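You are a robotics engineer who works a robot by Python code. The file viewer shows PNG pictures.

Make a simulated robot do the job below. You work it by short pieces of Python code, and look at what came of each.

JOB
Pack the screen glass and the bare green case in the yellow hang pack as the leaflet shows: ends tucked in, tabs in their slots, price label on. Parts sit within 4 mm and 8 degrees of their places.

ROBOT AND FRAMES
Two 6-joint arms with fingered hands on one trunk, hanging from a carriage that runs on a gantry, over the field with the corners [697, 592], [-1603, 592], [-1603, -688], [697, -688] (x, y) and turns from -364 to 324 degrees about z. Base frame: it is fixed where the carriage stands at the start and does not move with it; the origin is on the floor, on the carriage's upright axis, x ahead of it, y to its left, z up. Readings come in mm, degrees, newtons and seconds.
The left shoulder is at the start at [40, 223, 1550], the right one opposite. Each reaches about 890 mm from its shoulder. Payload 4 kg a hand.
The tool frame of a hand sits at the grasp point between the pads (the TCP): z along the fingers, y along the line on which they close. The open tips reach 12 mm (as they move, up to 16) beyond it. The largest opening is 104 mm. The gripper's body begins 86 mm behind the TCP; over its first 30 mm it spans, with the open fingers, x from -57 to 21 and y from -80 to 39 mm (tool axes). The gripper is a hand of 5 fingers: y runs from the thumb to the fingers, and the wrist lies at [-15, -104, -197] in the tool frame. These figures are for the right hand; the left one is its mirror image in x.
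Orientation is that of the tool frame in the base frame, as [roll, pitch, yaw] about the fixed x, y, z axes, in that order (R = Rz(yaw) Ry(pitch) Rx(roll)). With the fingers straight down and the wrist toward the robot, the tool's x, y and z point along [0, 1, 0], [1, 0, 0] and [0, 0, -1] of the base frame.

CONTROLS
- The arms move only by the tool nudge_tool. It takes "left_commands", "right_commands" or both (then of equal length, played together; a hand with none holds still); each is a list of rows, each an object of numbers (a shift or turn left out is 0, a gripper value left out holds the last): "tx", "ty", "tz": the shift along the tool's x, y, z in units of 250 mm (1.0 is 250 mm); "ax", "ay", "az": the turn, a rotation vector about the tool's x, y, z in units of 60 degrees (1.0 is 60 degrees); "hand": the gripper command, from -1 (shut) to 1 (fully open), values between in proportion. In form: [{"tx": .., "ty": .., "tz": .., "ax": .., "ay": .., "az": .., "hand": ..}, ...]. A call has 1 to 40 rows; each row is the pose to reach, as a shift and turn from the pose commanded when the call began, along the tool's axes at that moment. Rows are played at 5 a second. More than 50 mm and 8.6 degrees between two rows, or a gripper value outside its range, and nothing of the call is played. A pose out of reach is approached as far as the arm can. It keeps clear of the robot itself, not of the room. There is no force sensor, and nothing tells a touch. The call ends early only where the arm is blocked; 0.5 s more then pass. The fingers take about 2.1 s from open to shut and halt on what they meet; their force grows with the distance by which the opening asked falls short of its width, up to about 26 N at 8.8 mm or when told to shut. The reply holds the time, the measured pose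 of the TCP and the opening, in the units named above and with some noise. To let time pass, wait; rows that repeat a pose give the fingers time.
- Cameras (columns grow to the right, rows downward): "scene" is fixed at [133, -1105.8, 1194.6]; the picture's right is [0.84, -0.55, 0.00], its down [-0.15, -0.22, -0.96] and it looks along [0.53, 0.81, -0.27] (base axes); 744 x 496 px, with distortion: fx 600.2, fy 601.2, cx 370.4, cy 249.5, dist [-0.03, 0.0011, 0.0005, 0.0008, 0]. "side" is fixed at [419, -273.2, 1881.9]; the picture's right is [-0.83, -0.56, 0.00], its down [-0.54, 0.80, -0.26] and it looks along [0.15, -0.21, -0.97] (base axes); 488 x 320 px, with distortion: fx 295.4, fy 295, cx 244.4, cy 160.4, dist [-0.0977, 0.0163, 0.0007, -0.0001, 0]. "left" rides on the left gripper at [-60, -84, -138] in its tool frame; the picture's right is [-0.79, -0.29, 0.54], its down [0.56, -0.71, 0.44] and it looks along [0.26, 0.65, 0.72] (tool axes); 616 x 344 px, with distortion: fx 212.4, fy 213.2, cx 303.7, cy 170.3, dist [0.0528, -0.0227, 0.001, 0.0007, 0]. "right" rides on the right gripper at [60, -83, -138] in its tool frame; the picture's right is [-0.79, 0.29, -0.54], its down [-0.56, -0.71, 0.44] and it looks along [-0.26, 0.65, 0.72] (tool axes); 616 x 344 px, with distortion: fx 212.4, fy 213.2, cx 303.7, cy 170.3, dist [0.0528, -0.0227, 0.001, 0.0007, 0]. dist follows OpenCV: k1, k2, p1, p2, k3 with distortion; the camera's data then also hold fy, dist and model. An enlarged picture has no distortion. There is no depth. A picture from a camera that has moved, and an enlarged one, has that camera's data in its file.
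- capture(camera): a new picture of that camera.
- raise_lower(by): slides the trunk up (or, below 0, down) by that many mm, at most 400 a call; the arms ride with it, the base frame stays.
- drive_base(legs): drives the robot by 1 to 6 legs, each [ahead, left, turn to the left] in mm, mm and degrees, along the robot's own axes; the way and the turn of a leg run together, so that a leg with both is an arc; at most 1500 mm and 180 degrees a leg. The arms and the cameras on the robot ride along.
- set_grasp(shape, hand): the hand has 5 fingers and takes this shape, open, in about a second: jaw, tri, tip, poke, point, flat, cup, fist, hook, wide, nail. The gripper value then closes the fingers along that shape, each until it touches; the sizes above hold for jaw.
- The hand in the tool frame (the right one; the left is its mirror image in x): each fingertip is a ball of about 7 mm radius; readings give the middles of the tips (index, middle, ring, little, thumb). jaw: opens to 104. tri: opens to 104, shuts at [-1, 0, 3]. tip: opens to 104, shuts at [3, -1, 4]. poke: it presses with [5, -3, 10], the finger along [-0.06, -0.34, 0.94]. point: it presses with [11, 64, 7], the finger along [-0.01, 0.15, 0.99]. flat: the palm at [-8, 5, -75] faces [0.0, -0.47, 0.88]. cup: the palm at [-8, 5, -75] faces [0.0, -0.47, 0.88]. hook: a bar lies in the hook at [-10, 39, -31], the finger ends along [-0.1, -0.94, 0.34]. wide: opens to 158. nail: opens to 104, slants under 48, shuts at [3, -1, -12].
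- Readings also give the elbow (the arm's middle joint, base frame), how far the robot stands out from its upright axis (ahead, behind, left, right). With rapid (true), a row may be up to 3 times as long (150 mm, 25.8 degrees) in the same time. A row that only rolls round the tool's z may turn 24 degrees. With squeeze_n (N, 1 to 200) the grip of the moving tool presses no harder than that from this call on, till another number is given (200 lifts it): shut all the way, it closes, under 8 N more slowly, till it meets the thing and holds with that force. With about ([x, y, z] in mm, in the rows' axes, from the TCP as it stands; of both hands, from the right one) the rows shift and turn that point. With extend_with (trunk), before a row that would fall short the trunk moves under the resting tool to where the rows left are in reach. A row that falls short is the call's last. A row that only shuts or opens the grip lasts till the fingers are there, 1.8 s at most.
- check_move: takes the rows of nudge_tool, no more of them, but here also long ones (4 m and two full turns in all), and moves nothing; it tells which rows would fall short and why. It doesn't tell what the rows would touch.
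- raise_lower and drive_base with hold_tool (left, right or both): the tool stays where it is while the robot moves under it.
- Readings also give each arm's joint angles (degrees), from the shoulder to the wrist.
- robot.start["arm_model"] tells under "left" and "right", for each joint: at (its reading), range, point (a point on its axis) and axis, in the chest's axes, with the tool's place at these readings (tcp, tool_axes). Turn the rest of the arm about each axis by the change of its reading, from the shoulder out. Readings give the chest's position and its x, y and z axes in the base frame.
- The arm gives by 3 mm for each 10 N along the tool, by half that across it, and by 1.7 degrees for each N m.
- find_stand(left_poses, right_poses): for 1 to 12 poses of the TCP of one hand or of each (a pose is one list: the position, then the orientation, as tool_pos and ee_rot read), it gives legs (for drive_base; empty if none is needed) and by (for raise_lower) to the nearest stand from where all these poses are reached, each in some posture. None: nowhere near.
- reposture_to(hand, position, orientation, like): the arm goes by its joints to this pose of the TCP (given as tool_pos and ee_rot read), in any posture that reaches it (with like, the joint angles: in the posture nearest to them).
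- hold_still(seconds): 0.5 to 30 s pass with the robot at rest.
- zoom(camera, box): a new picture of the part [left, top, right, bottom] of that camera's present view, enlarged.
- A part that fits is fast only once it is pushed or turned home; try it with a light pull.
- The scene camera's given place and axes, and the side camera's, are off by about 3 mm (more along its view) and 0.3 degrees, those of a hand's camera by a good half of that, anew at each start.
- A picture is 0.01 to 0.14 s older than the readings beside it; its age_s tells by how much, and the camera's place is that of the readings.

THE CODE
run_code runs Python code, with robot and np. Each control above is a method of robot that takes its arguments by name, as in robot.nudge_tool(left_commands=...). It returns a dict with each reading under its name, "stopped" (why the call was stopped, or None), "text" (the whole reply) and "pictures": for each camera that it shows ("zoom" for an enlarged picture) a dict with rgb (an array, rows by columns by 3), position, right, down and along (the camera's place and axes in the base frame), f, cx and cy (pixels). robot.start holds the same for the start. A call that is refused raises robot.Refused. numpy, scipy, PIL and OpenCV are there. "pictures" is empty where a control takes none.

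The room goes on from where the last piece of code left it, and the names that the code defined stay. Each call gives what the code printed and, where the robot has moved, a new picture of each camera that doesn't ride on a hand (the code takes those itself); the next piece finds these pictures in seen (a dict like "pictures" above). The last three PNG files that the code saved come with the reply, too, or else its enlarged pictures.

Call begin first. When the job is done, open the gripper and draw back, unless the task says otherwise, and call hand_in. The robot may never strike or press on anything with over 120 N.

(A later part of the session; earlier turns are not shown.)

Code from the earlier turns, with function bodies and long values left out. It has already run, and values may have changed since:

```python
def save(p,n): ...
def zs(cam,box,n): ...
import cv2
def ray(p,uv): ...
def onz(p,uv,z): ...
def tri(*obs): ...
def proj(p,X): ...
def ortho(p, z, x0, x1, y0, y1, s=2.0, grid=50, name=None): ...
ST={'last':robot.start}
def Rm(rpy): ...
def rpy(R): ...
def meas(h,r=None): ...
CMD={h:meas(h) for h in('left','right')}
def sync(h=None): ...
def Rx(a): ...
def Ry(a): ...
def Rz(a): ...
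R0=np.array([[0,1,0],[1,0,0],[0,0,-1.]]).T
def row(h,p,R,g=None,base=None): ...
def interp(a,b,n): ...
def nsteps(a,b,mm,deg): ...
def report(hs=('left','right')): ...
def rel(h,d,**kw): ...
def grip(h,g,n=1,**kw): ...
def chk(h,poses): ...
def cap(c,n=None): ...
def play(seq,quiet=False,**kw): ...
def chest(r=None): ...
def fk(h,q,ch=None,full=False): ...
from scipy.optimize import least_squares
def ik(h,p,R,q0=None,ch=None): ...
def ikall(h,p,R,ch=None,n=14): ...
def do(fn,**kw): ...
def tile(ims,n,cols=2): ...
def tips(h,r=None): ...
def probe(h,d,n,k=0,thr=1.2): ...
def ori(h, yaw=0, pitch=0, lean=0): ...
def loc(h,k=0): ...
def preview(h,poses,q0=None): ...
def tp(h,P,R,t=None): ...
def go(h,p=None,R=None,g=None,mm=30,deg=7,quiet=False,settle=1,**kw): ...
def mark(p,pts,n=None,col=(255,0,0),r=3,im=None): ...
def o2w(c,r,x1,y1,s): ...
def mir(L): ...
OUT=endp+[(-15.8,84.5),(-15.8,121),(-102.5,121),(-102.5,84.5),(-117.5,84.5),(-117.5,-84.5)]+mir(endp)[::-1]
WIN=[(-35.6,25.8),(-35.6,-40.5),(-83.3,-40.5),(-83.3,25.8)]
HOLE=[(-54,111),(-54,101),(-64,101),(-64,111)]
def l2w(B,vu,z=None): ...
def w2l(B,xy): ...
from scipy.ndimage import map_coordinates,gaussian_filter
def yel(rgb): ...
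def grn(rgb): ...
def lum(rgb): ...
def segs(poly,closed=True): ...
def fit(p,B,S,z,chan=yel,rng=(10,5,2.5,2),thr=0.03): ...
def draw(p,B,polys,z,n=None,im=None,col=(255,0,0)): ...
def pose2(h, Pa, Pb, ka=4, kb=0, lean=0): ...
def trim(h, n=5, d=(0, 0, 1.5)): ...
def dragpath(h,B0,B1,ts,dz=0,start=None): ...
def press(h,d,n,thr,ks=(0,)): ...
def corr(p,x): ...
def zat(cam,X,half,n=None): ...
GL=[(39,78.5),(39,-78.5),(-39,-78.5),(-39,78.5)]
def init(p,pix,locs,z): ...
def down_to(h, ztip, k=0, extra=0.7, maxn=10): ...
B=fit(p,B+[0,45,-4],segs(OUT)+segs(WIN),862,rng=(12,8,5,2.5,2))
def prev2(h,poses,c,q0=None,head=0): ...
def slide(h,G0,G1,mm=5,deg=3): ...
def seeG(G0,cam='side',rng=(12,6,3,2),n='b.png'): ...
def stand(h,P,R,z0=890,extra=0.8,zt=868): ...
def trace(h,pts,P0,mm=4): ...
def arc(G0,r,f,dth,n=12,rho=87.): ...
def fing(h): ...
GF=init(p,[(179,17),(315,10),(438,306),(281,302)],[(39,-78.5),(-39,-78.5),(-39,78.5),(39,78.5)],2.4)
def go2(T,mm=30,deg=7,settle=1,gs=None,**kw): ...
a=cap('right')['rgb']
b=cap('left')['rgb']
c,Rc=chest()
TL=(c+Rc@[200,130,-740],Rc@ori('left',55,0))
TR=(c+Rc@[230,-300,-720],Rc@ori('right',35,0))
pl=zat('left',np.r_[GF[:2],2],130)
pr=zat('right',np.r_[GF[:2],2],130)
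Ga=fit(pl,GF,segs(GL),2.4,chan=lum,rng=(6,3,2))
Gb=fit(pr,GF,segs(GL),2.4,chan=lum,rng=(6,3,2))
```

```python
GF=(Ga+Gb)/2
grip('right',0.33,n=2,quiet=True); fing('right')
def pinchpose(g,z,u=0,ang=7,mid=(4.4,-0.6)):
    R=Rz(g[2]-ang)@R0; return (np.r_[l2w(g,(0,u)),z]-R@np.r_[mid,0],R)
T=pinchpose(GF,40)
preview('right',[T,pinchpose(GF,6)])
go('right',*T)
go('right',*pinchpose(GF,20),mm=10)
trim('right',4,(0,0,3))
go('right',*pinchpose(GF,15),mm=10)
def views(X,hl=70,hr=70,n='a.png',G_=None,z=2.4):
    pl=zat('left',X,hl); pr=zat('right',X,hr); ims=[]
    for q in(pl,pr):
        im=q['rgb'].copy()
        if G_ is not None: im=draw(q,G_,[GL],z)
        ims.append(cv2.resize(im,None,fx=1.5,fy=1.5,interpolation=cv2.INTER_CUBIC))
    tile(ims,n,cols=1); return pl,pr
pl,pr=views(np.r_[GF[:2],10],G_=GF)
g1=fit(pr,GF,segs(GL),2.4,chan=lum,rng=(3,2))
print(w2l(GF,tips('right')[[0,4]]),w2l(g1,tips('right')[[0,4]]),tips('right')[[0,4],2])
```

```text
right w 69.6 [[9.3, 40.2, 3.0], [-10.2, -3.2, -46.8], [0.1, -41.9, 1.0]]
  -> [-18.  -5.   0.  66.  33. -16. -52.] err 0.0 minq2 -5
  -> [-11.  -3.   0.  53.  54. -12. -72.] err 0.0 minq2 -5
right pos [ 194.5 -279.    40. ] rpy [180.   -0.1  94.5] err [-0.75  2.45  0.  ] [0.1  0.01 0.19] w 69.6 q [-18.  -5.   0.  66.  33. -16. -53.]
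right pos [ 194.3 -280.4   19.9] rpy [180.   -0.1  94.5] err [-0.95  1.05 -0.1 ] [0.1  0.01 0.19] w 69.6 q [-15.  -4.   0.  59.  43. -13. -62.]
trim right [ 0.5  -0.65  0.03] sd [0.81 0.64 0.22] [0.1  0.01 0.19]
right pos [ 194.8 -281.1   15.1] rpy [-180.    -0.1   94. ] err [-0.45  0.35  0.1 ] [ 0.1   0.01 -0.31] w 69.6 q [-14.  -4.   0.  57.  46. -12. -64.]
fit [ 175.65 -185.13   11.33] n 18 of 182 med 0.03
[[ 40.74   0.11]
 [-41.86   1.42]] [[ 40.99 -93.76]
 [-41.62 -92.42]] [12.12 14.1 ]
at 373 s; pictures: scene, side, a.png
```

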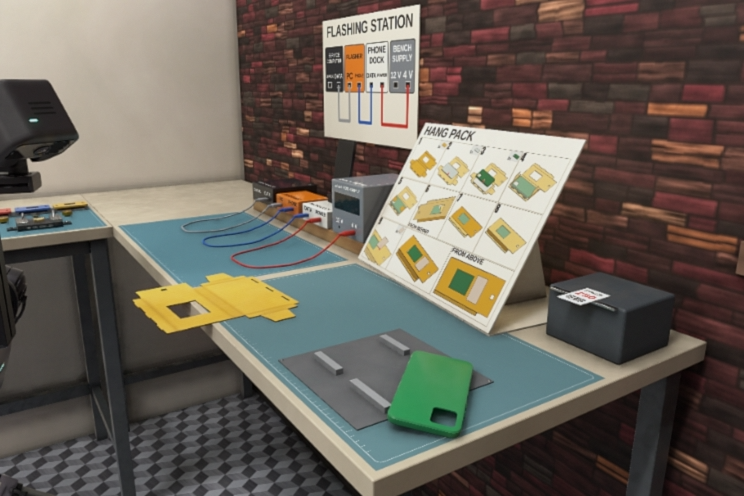

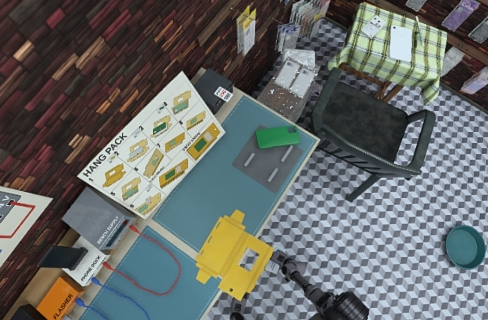

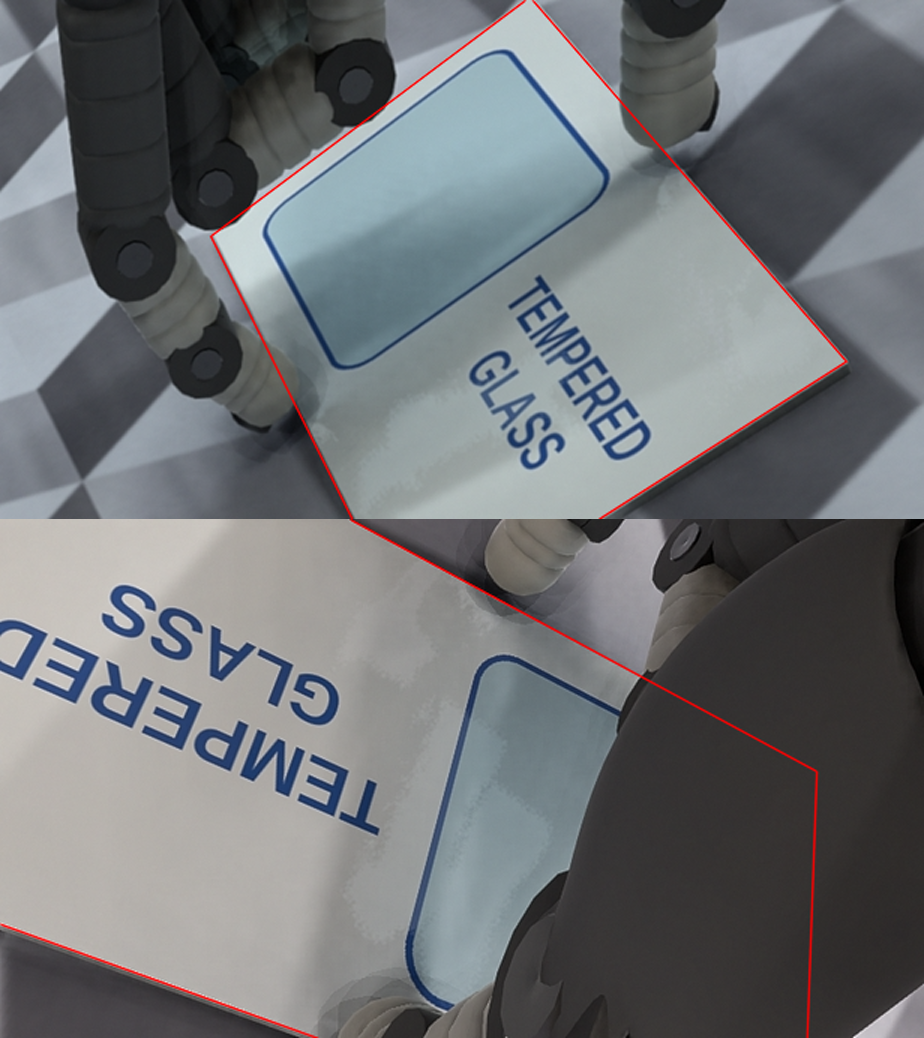

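```python
go('right',CMD['right'][0]+[0,0,-2],CMD['right'][1]@Rx(-0.7),quiet=True)
print(CMD['right'][1][:,2],CMD['right'][1][:,1])
press('right',[0,0,-1],7,1.5,ks=(0,4)); fing('right')
ims=[]
def lv(X,half=62): 
    q=zat('left',X,half); return q['rgb']
X=np.r_[GF[:2],8]
ims.append(lv(X))
play({'right':[(CMD['right'][0]+[0,0,-2],CMD['right'][1],0.25)]*3},squeeze_n=6); fing('right')
ims.append(lv(X))
tile([cv2.resize(i,None,fx=1.5,fy=1.5,interpolation=cv2.INTER_CUBIC) for i in ims],'a.png',cols=1)
```

```text
[ 0.01  0.   -1.  ] [1.   0.08 0.01]
0 cmd [ 195.25 -281.45   12.  ] err [-0.85  0.75  0.2 ] tipz [ 9.45 10.91] lag [-0.04  0.42]
1 cmd [ 195.25 -281.45   11.  ] err [-0.35 -0.05 -0.6 ] tipz [7.65 9.11] lag [-0.84 -0.38]
2 cmd [ 195.25 -281.45   10.  ] err [-0.25 -0.45 -0.1 ] tipz [7.06 8.97] lag [-0.43  0.49]
3 cmd [ 195.25 -281.45    9.  ] err [ 0.65 -0.75  1.1 ] tipz [8.33 9.18] lag [1.84 1.69]
right w 68.7 [[9.6, 41.3, 2.0], [-10.2, -3.2, -46.8], [1.2, -43.2, 0.7]]
right pos [ 192.6 -283.4   10.7] rpy [-179.8   -0.3   93.7] err [-2.65 -1.95  3.7 ] [ 0.24  0.92 -0.6 ] w 68.1 q [-12.  -4.   0.  55.  49. -12. -67.]
right w 68.1 [[9.0, 38.3, 0.7], [-9.7, -2.7, -53.2], [0.7, -39.8, 1.4]]
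at 377 s; pictures: scene, side, a.png
```

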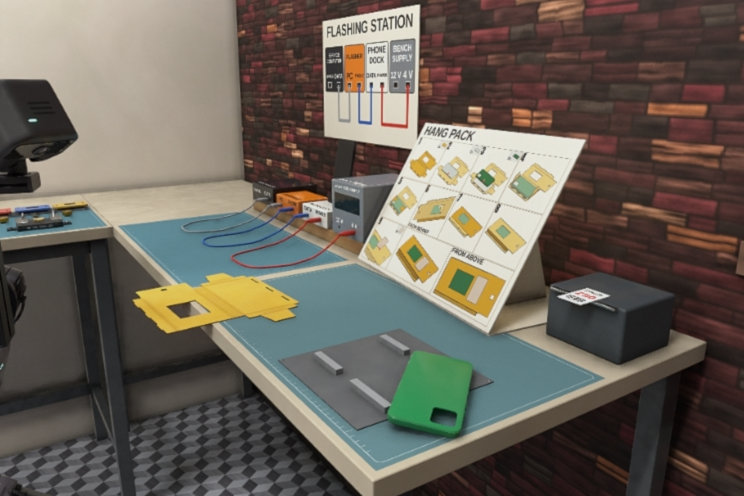

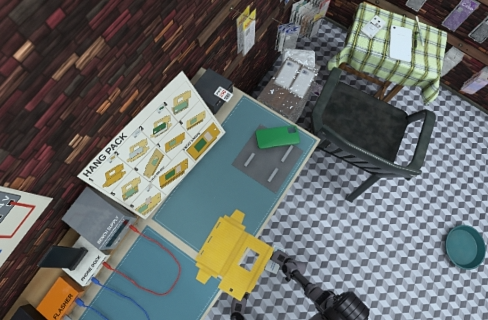

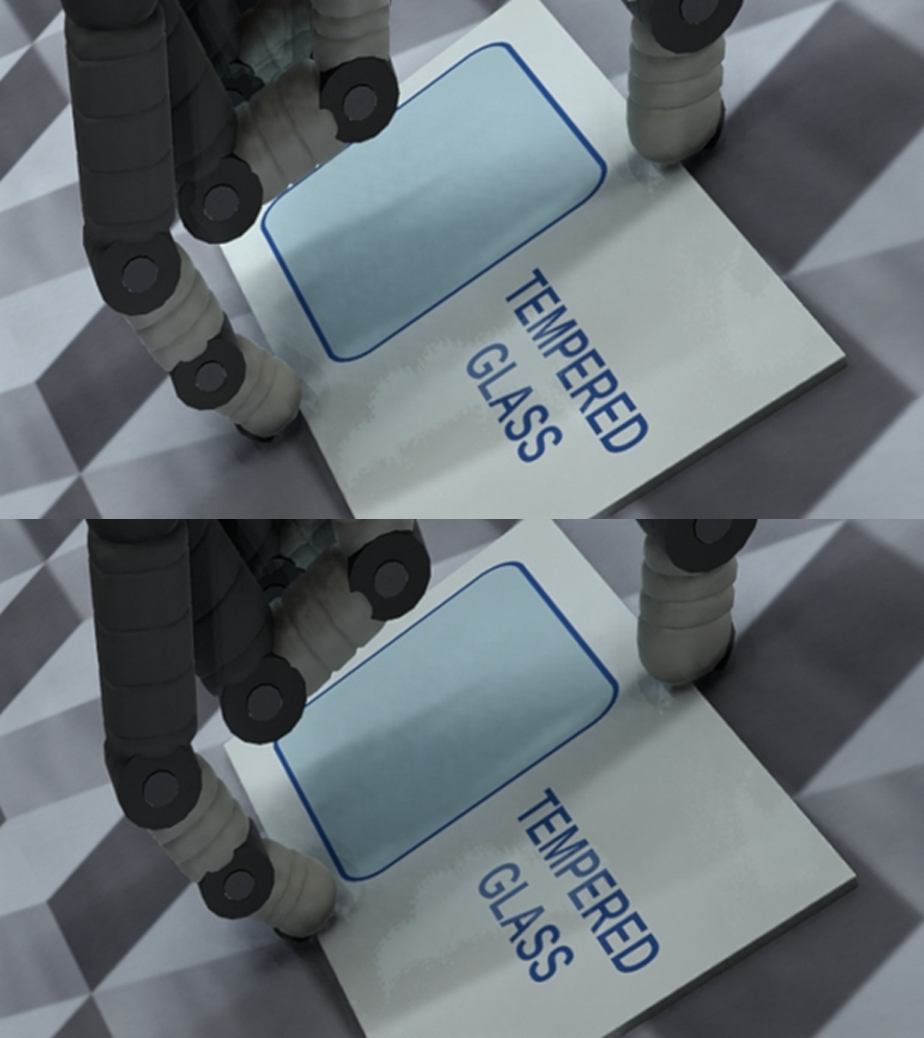

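```python
def nails(n='a.png',h='right',cam='left',half=22):
    t=tips(h); ims=[]
    for k in (0,4):
        X=t[k]+[0,0,-4]; q=zat(cam,X,half); uv=proj(q,X)[0]; d=(X-q['position'])@q['along']; s=half*q['f']/d
        M=np.array([[300/s,0,300-uv[0]*300/s],[0,300/s,220-uv[1]*300/s]])
        ims.append(cv2.warpAffine(q['rgb'],M,(600,440),flags=cv2.INTER_CUBIC))
    ims=[np.clip(255*(i/255.)**0.7,0,255).astype(np.uint8) for i in ims]
    if n: tile(ims,n)
    return ims
i1=nails(None)
play({'right':[(CMD['right'][0]+[0,0,1],CMD['right'][1],0.05)]*4},squeeze_n=12); fing('right')
i2=nails(None)
tile(i1+i2,'a.png')
```

```text
right pos [ 192.9 -283.1   10.9] rpy [179.9   0.   93.9] err [-2.35 -1.65  2.9 ] [-0.04  0.6  -0.41] w 68.2 q [-13.  -4.   0.  55.  50. -12. -68.]
right w 68.2 [[9.0, 35.3, 1.0], [-10.7, -1.9, -58.3], [1.0, -38.5, 1.2]]
at 378 s; pictures: scene, side, a.png
```

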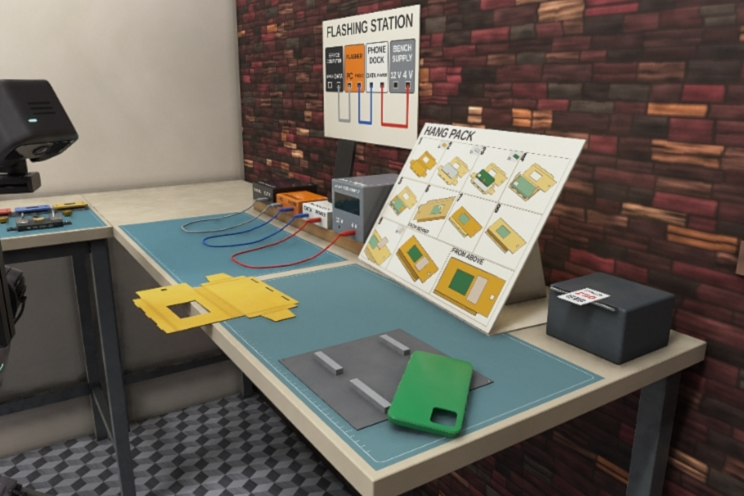

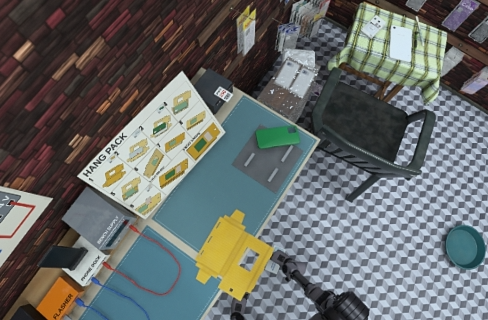

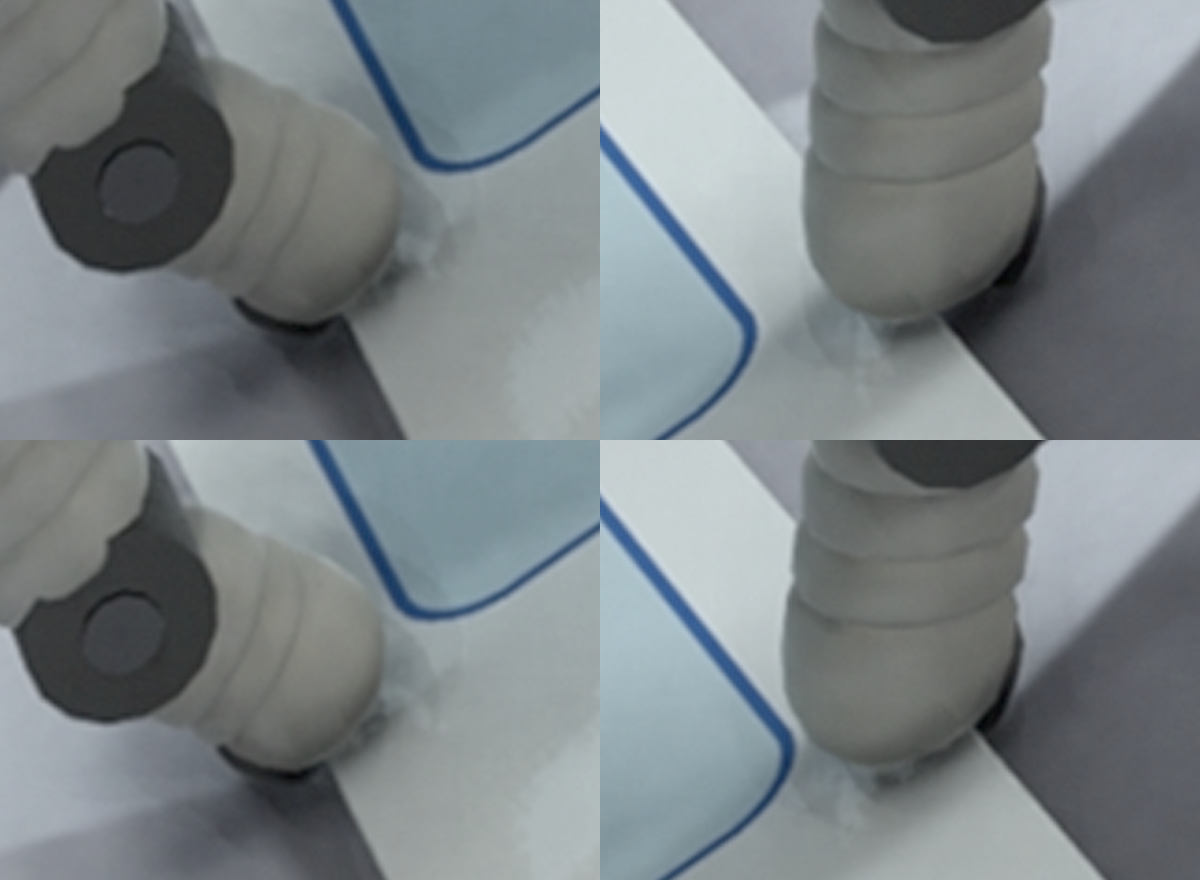

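```python
rel('right',[0,0,14],mm=3); fing('right')
nails('b.png')
zat('left',np.r_[GF[:2],10],100,'a.png')
```

```text
right pos [ 195.8 -281.    22.3] rpy [179.2   0.   93.9] err [0.55 0.45 0.3 ] [ 0.01 -0.1  -0.41] w 68.9 q [-15.  -4.   0.  60.  44. -13. -62.]
right w 68.9 [[9.0, 36.0, 1.9], [-10.7, -1.9, -58.3], [0.5, -36.0, 0.7]]
at 379 s; pictures: scene, side, b.png, a.png
```

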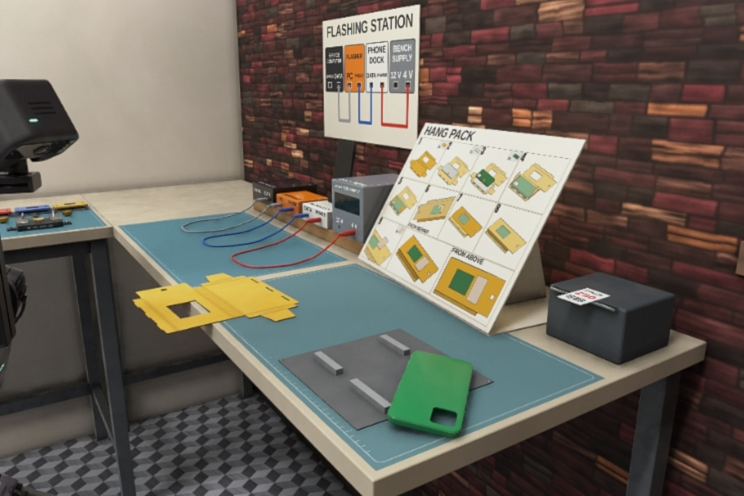

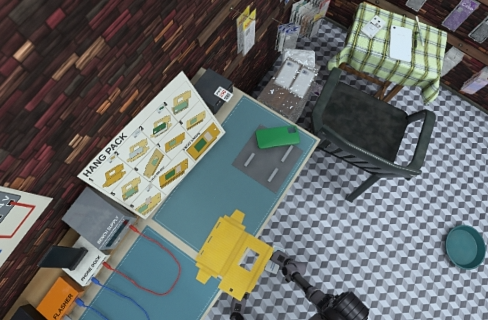

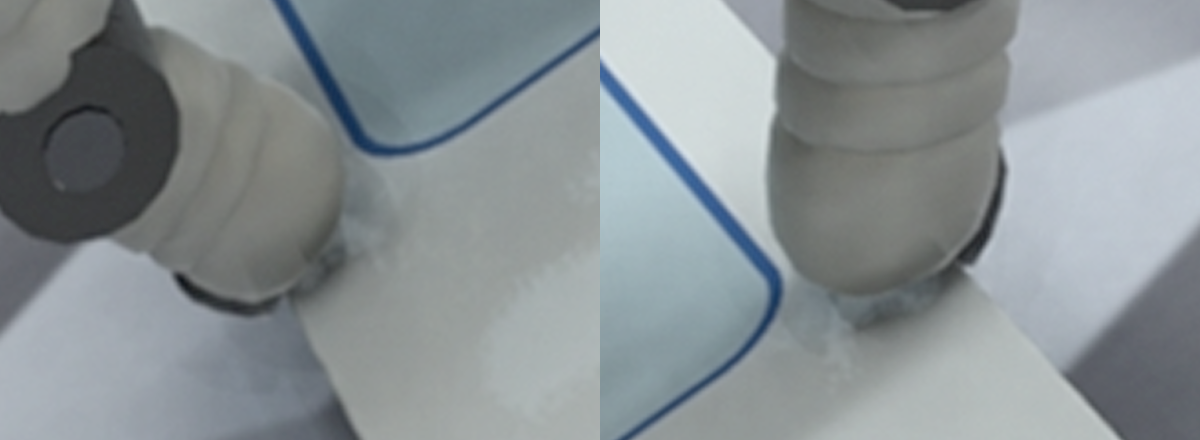

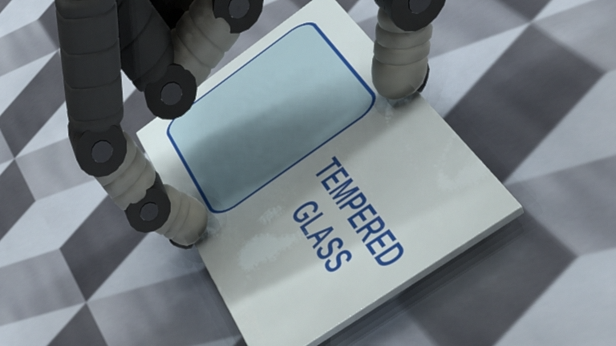

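```python
def fit6(ps,x0,S,chan=lum,rng=(4,2,1.5),thr=0.04,prior=None):
    # x = [x,y,z,rx,ry,rz(deg)] pose of a flat outline
    pts=[];ns=[]
    for a,b in S:
        a=np.array(a,float);b=np.array(b,float);Ln=np.linalg.norm(b-a);d=(b-a)/Ln
        for t in np.arange(2.5,Ln-2,2.5): pts.append(np.r_[a+d*t,0]);ns.append([d[1],-d[0],0])
    pts=np.array(pts);ns=np.array(ns);x=np.array(x0,float)
    Fs=[gaussian_filter(chan(p['rgb']),0.7) for p in ps]
    for rg in rng:
        ts=np.arange(-rg,rg+.01,0.15);obs=[]
        for p,F in zip(ps,Fs):
            Q=(pts[:,None,:]+ns[:,None,:]*ts[None,:,None])@Rm(x[3:]).T+x[:3]; uv=proj(p,Q.reshape(-1,3))
            val=map_coordinates(F,[uv[:,1],uv[:,0]],order=1,cval=np.nan).reshape(len(pts),-1)
            g=np.abs(val[:,4:]-val[:,:-4]); ok=~np.isnan(g).any(1); g=np.nan_to_num(g); k=g.argmax(1); ok&=g.max(1)>thr
            T=Q[np.arange(len(pts)),k+2][ok]; obs.append((np.array(p['position']),T-np.array(p['position']),ok))
        def f(x):
            R=Rm(x[3:]);r=[]
            for o,d,ok in obs:
                ol=(o-x[:3])@R; dl=d@R; P=ol+dl*(-ol[2]/dl[:,2])[:,None]; r.append(((P-pts[ok])*ns[ok]).sum(1))
            return np.r_[np.concatenate(r),(x-np.array(x0))*0.02]
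        x=least_squares(f,x,loss='cauchy',f_scale=rg/5).x
    print('fit6',x,[o[2].sum() for o in obs],'med',np.median(np.abs(f(x))).round(2)); return x
def draw6(p,x,polys,im=None):
    im=np.ascontiguousarray(p['rgb'].copy()) if im is None else im
    for poly in polys:
        Q=np.c_[np.array(poly,float),np.zeros(len(poly))]@Rm(x[3:]).T+x[:3]
        Q=np.concatenate([np.linspace(Q[i],Q[(i+1)%len(Q)],6) for i in range(len(Q))])
        cv2.polylines(im,[(proj(p,Q)*16).astype(np.int32)],True,(255,0,0),1,cv2.LINE_AA,4)
    return im
def hz(h): return robot.zoom(camera=h,box=[60,60,400,344])['pictures']['zoom']
r0=hz('right'); pl=zat('left',np.r_[GF[:2],12],130)
x6=fit6([pl,r0],[195,-277,14,0,0,11.3],segs(GL),rng=(6,3,2))
tile([draw6(pl,x6,[GL]),draw6(r0,x6,[GL])],'b.png')
do('hold_still',seconds=20); fing('right')
for d in ([15,0,0],[-15,0,0],[0,-20,0],[0,20,0],[0,0,10],[0,0,-10]): rel('right',d,mm=20,quiet=True)
fing('right')
r1=hz('right')
tile([r0['rgb'],r1['rgb'],np.abs(r0['rgb'].astype(int)-r1['rgb']).astype(np.uint8)*3],'a.png',cols=2)
```

```text
fit6 [ 196.02 -276.27   13.22    0.08   -0.64   11.85] [np.int64(149), np.int64(97)] med 0.17
right w 68.9 [[9.0, 36.0, 1.9], [-10.2, -3.3, -59.6], [0.8, -36.9, 1.1]]
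right w 68.9 [[9.0, 36.0, 1.9], [-10.2, -3.3, -59.6], [0.8, -36.9, 1.1]]
at 406 s; pictures: scene, side, b.png, a.png
```

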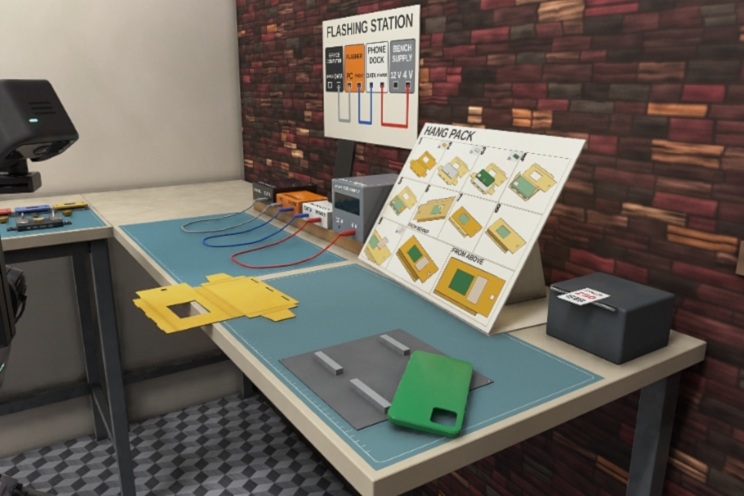

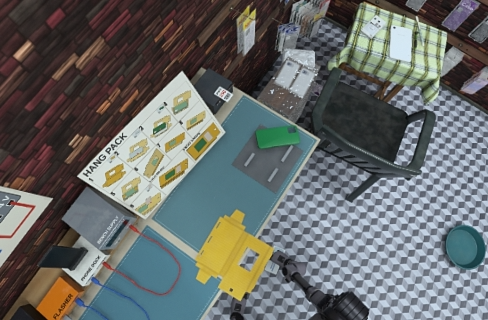

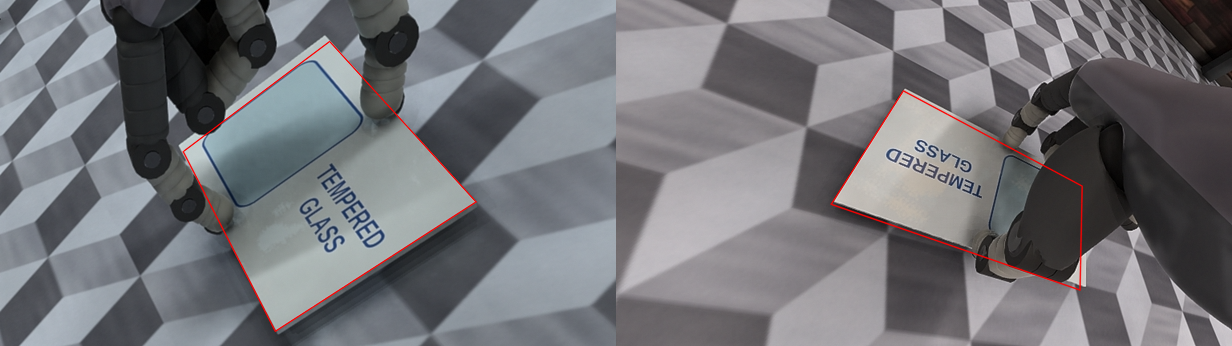

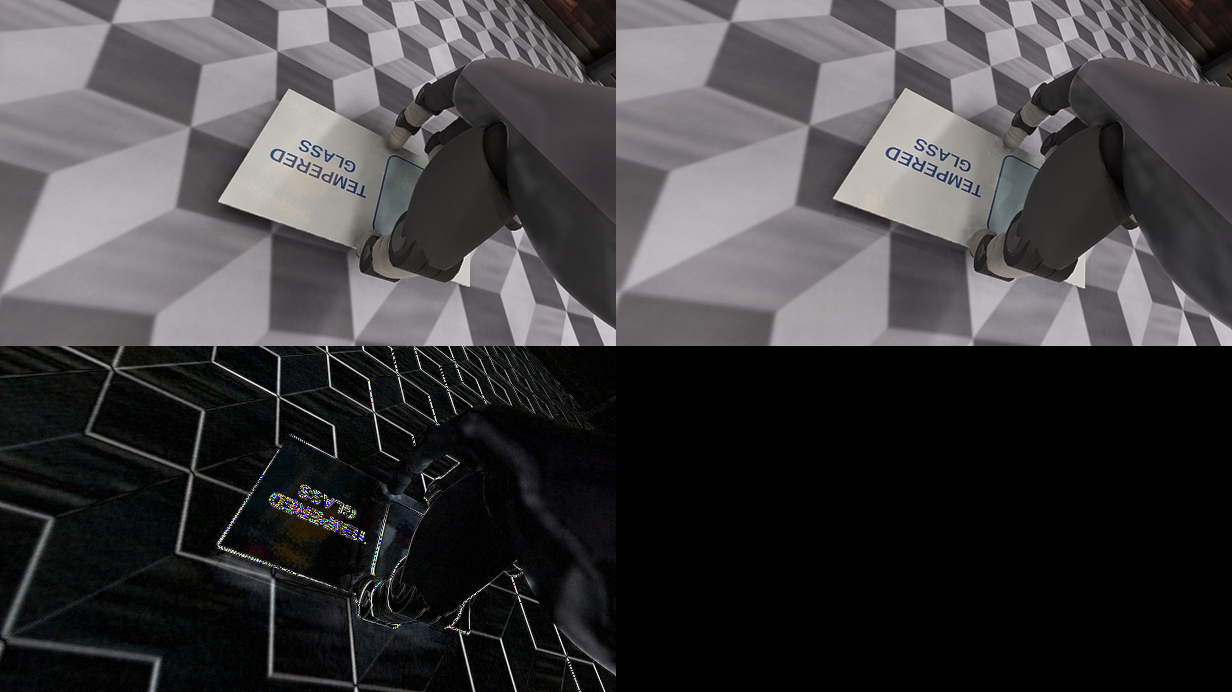

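```python
rel('right',[0,0,40],mm=10,quiet=True)
do('drive_base',legs=[[-130,0,0]]); fing('right')
a=hz('right')['rgb']
do('raise_lower',by=360); fing('right')
b=hz('right')['rgb']
do('raise_lower',by=360); fing('right')
tile([r1['rgb'],a,b,hz('right')['rgb']],'a.png'); report()
```

```text
base [-116.8, -12.6, -15.4] chest [-116.1, -12.0, 831.3]
right w 68.9 [[9.0, 36.0, 1.9], [-10.2, -3.3, -59.6], [2.1, -36.6, 1.8]]
base [-116.9, -12.6, -15.4] chest [-115.4, -13.0, 1191.9]
right w 68.9 [[9.0, 36.0, 1.9], [-10.2, -3.3, -59.6], [0.8, -35.6, 2.0]]
base [-116.8, -12.6, -15.4] chest [-115.6, -13.0, 1548.8]
right w 68.9 [[9.0, 36.0, 1.9], [-10.2, -3.3, -59.6], [0.8, -35.6, 2.0]]
left pos [109.1  58.5 809.2] rpy [179.9   0.1  19.7] err [0. 0. 0.] [0. 0. 0.] w 74.5 q [-26.  -7.   0.  85.  37. -45. -82.]
right pos [  69.5 -246.   781.8] rpy [179.2   0.1  93.9] err [0. 0. 0.] [0. 0. 0.] w 68.9 q [-22.  -6.   0.  74.  27. -18. -47.]
at 419 s; pictures: scene, side, a.png
```

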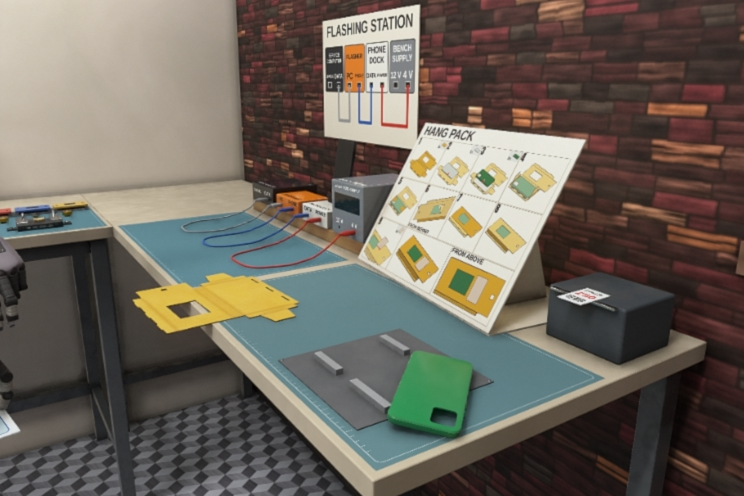

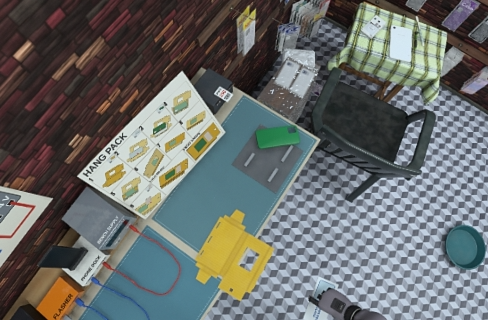

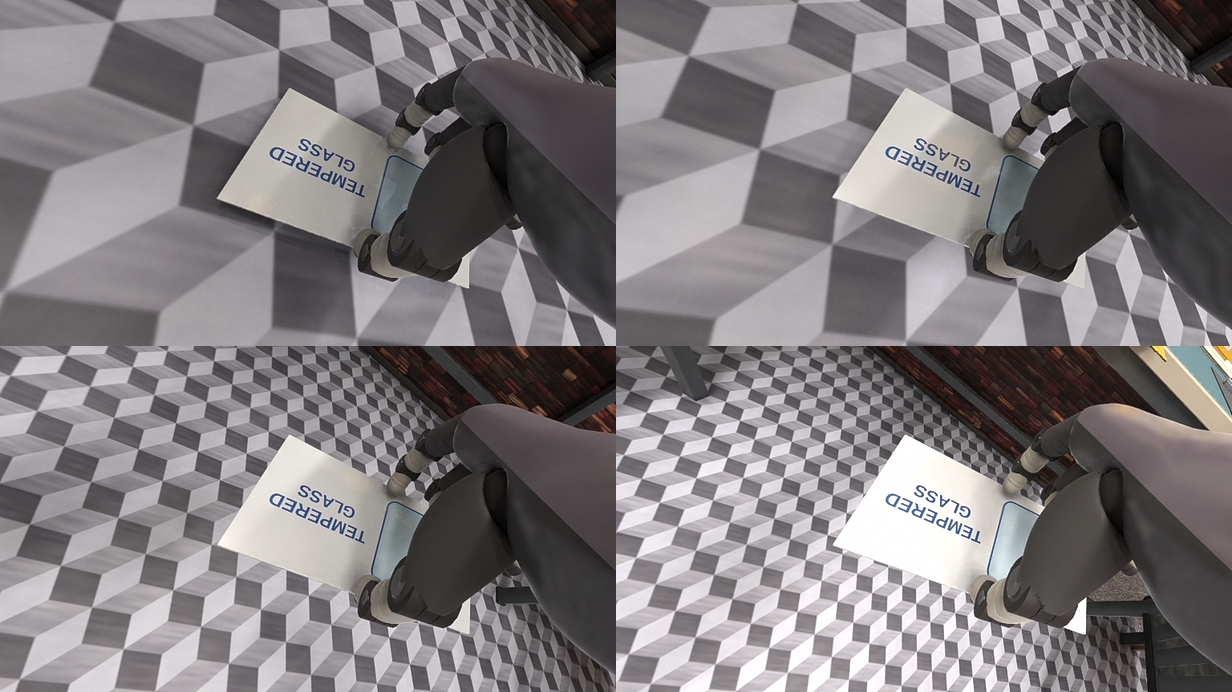

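```python
Rg=CMD['right'][1]
c,Rc=chest()
TR=(c+Rc@[400,-210,-630],Rg); TL=(c+Rc@[400,200,-530],Rc@ori('left',45,0))
print(TR[0],TL[0])
if preview('right',[(CMD['right'][0]+[40,-15,125],Rg),TR]) and preview('left',[TL]):
    go2({'right':(CMD['right'][0]+[40,-15,125],Rg),'left':(CMD['left'][0]+[70,30,180],CMD['left'][1])},mm=14,quiet=True)
    go2({'right':TR,'left':TL},mm=14); fing('right')
    d=Rc.T@(np.r_[l2w(B,(43.5,0)),0]-np.r_[CMD['right'][0][:2],0]); print(d)
    do('drive_base',legs=[[float(d[0])-15,float(d[1]),0]]); fing('right'); report()
    cap('left','a.png'); save(hz('right'),'b.png')
```

```text
[ 214.24 -321.76  918.84] [ 323.21   73.48 1018.84]
  -> [-28. -10.   0. 103.  11. -40. -33.] err 0.0 minq2 -10
  -> [-11.  -4.   0.  93.  12. -47. -27.] err 0.0 minq2 -10
  -> [ -8.   1.   0. 111.  27. -76. -45.] err 0.0 minq2 -6
right pos [ 215.7 -322.6  918.9] rpy [179.2   0.1  93.9] err [ 1.46 -0.84  0.06] [ 0. -0. -0.] w 68.9 q [-11.  -4.   0.  93.  13. -47. -27.]
left pos [ 320.9   73.6 1021.2] rpy [-179.9    0.1   29.4] err [-2.31  0.12  2.36] [ 0.04  0.14 -0.19] w 74.5 q [ -8.   1.   0. 112.  27. -77. -45.]
right w 68.9 [[9.0, 36.0, 1.9], [-10.2, -3.3, -59.6], [0.8, -35.6, 2.0]]
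[219.   176.52  -0.03]
base [132.5, 102.5, -15.6] chest [130.7, 103.7, 1547.7]
right w 68.9 [[9.0, 36.0, 1.9], [-10.2, -3.3, -59.6], [0.8, -35.6, 2.0]]
left pos [ 566.7  190.2 1021.8] rpy [-180.     0.1   29.2] err [0. 0. 0.] [0. 0. 0.] w 74.5 q [ -8.   1.   0. 111.  27. -76. -45.]
right pos [ 458.8 -206.7  919.7] rpy [179.1   0.2  93.7] err [0. 0. 0.] [0. 0. 0.] w 68.9 q [-11.  -4.   0.  93.  13. -47. -27.]
at 428 s; pictures: scene, side, a.png, b.png
```

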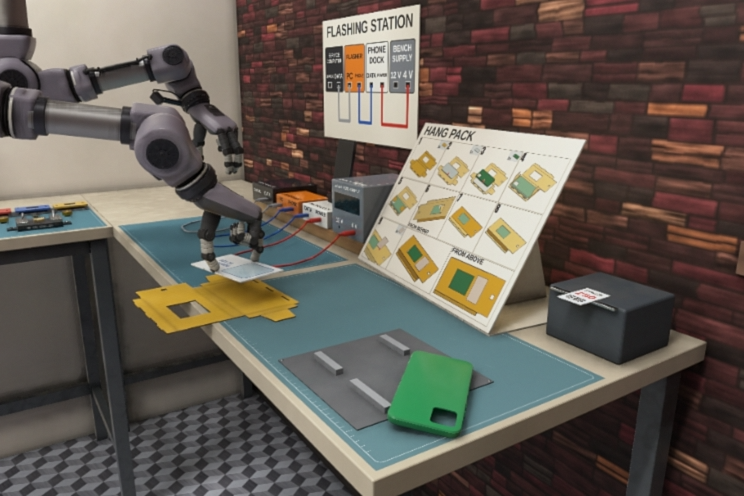

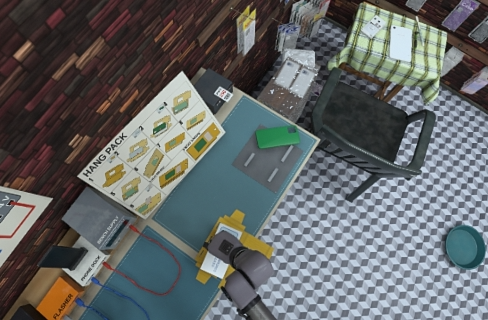

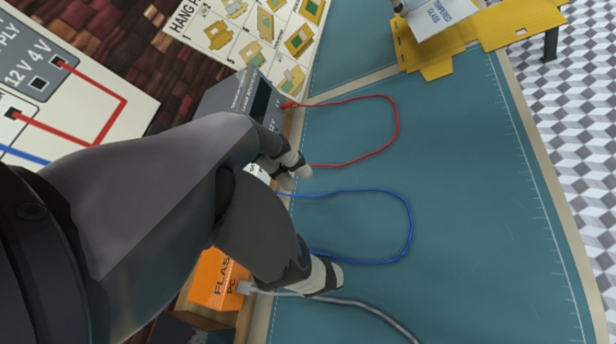

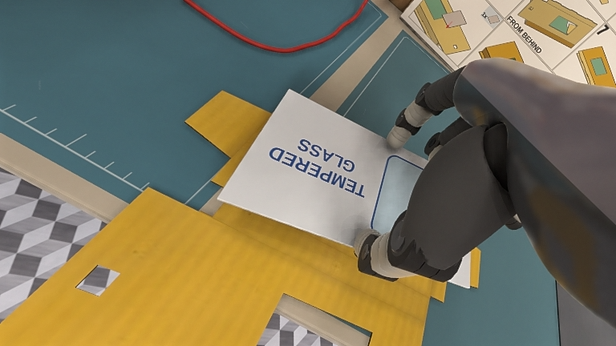

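```python
R=Rz(B[2]-7.6)@R0@Rx(-0.3)
go('right',np.r_[l2w(B,(43.5,0)),882]-R@np.array([4.4,0,0]),R,mm=8)
go('left',[480,130,1000],ori('left',65,10))
r0=hz('right'); pl=zat('left',l2w(B,(30,0),865),170)
Br=fit(r0,B,segs(OUT)+segs(WIN)+segs(HOLE),862,rng=(5,2.5,2)); Bl=fit(pl,B,segs(OUT)+segs(WIN),862,rng=(5,2.5,2))
x0=np.r_[l2w(B,(43.5,0)),874,0,0,B[2]]
def blu(rgb): return rgb[...,2].astype(float)/255
x6=fit6([pl,r0],x0,segs(GL),chan=blu,rng=(6,3,2))
print(w2l(Br,x6),w2l(Bl,x6))
tile([draw(pl,Bl,[OUT,WIN],862,im=draw6(pl,x6,[GL]),col=(0,0,255)),draw(r0,Br,[OUT,WIN],862,im=draw6(r0,x6,[GL]),col=(0,0,255))],'b.png',cols=1)
```

```text
right pos [ 471.8 -213.6  880.9] rpy [179.9  -0.3  86.3] err [-0.2   0.59 -1.1 ] [0.31 0.18 0.19] w 68.9 q [ -7.  -4.   0.  81.   6. -38. -18.]
left pos [481.5 128.2 998.5] rpy [170.2  -0.1  24.9] err [ 1.5 -1.8 -1.5] [ 0.22 -0.01 -0.1 ] w 74.5 q [-21. -10.   0. 116.  30. -68. -60.]
fit [ 430.08 -212.4     4.24] n 198 of 468 med 0.53
fit [ 427.96 -210.47    3.97] n 259 of 456 med 0.37
fit6 [ 471.73 -208.08  876.      0.39    2.19    4.05] [np.int64(105), np.int64(133)] med 0.29
[41.85  1.23] [43.82 -0.64]
at 431 s; pictures: scene, side, b.png
```

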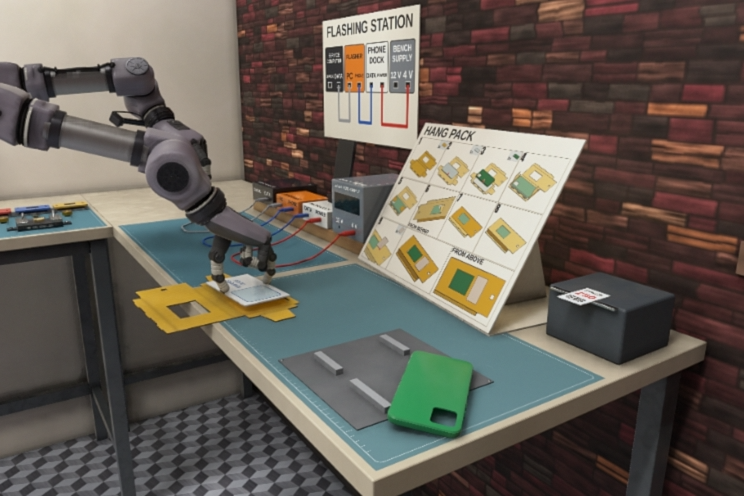

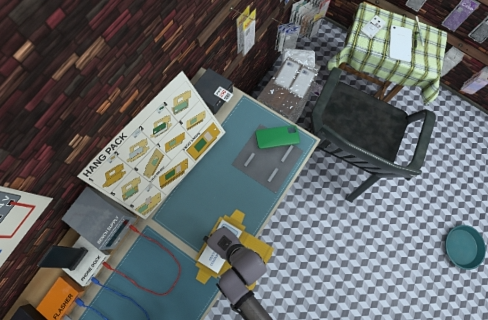

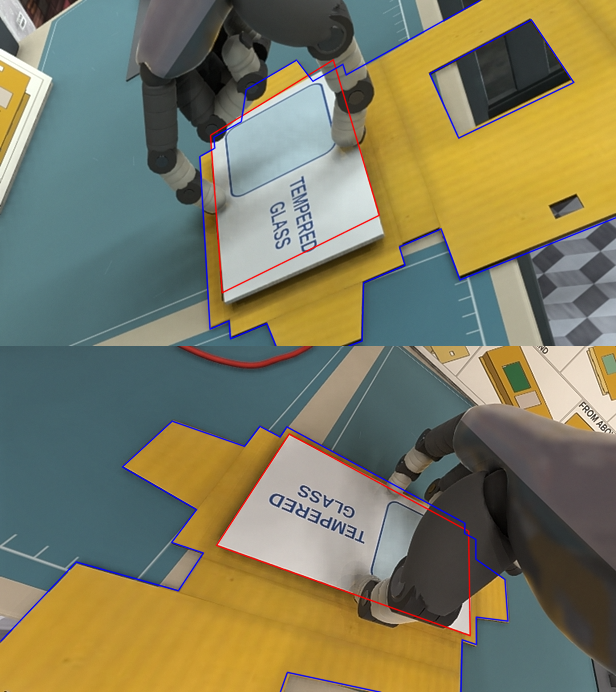

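```python
for a,b in (((224,299),(289,88)),((383,234),(219,198))):
    X,e=tri((pl,a),(r0,b)); print(X,e,w2l(Br,X),w2l(Bl,X))
pl=zat('left',l2w(B,(30,0),865),170); r0=hz('right'); ps=zat('scene',l2w(B,(43,0),870),110)
x6=fit6([pl,r0],np.r_[l2w(B,(43.5,3)),873,-2,0,B[2]],segs(GL),chan=blu,rng=(10,6,3,2))
print(w2l(Br,x6),w2l(Bl,x6))
tile([draw6(pl,x6,[GL]),draw6(r0,x6,[GL]),draw6(ps,x6,[GL])],'b.png',cols=2)
```

```text
[ 506.56 -126.72  871.44] [0.9, 0.9] [82.61 79.78] [84.2  78.11]
[ 429.84 -132.11  867.63] [0.9, 0.9] [ 5.7  80.09] [ 7.29 78.04]
fit6 [ 472.16 -207.16  872.27   -2.45   -0.58    3.28] [np.int64(136), np.int64(132)] med 0.24
[42.35  2.11] [44.31  0.24]
at 431 s; pictures: b.png
```

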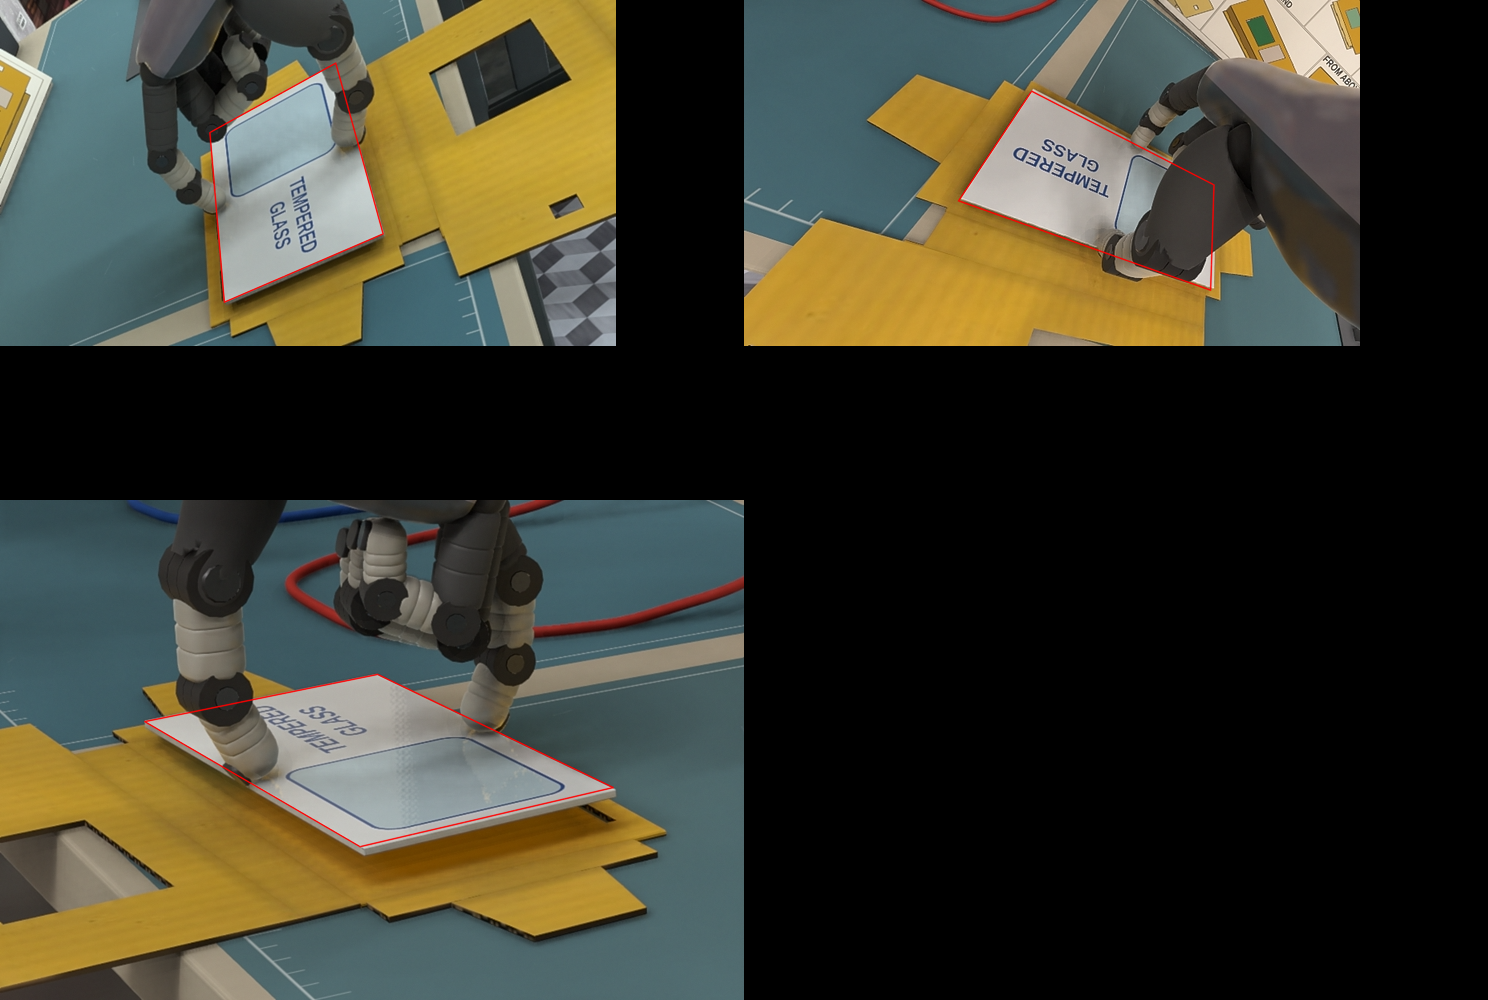

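```python
go('right',CMD['right'][0]+[0,-1,-4],Rz(0.6)@CMD['right'][1],mm=3,quiet=True)
rel('right',[0,0,-3.5],mm=1.5)
a=zat('scene',l2w(B,(43,0),868),110)['rgb']
p0,R=CMD['right']
play({'right':[(p0+[0,0,0.5],R,0.40),(p0+[0,0,1.5],R,0.46),(p0+[0,0,2.5],R,0.55),(p0+[0,0,3],R,0.6),(p0+[0,0,3],R,0.6)]},squeeze_n=200); fing('right')
b=zat('scene',l2w(B,(43,0),868),110)['rgb']
tile([a,b],'a.png')
```

```text
right pos [ 473.  -215.8  874.1] rpy [179.9  -0.3  86.9] err [ 1.   -0.61 -0.4 ] [0.31 0.18 0.19] w 68.9 q [ -6.  -4.   0.  79.   8. -37. -19.]
right pos [ 472.8 -213.7  875.7] rpy [179.9  -0.3  86.9] err [ 0.8   1.49 -1.8 ] [0.31 0.18 0.19] w 83.8 q [ -6.  -4.   0.  79.   7. -37. -19.]
right w 83.8 [[10.4, 47.0, 4.7], [-10.1, -4.0, -48.0], [-0.6, -50.5, 2.5]]
at 435 s; pictures: scene, side, a.png
```

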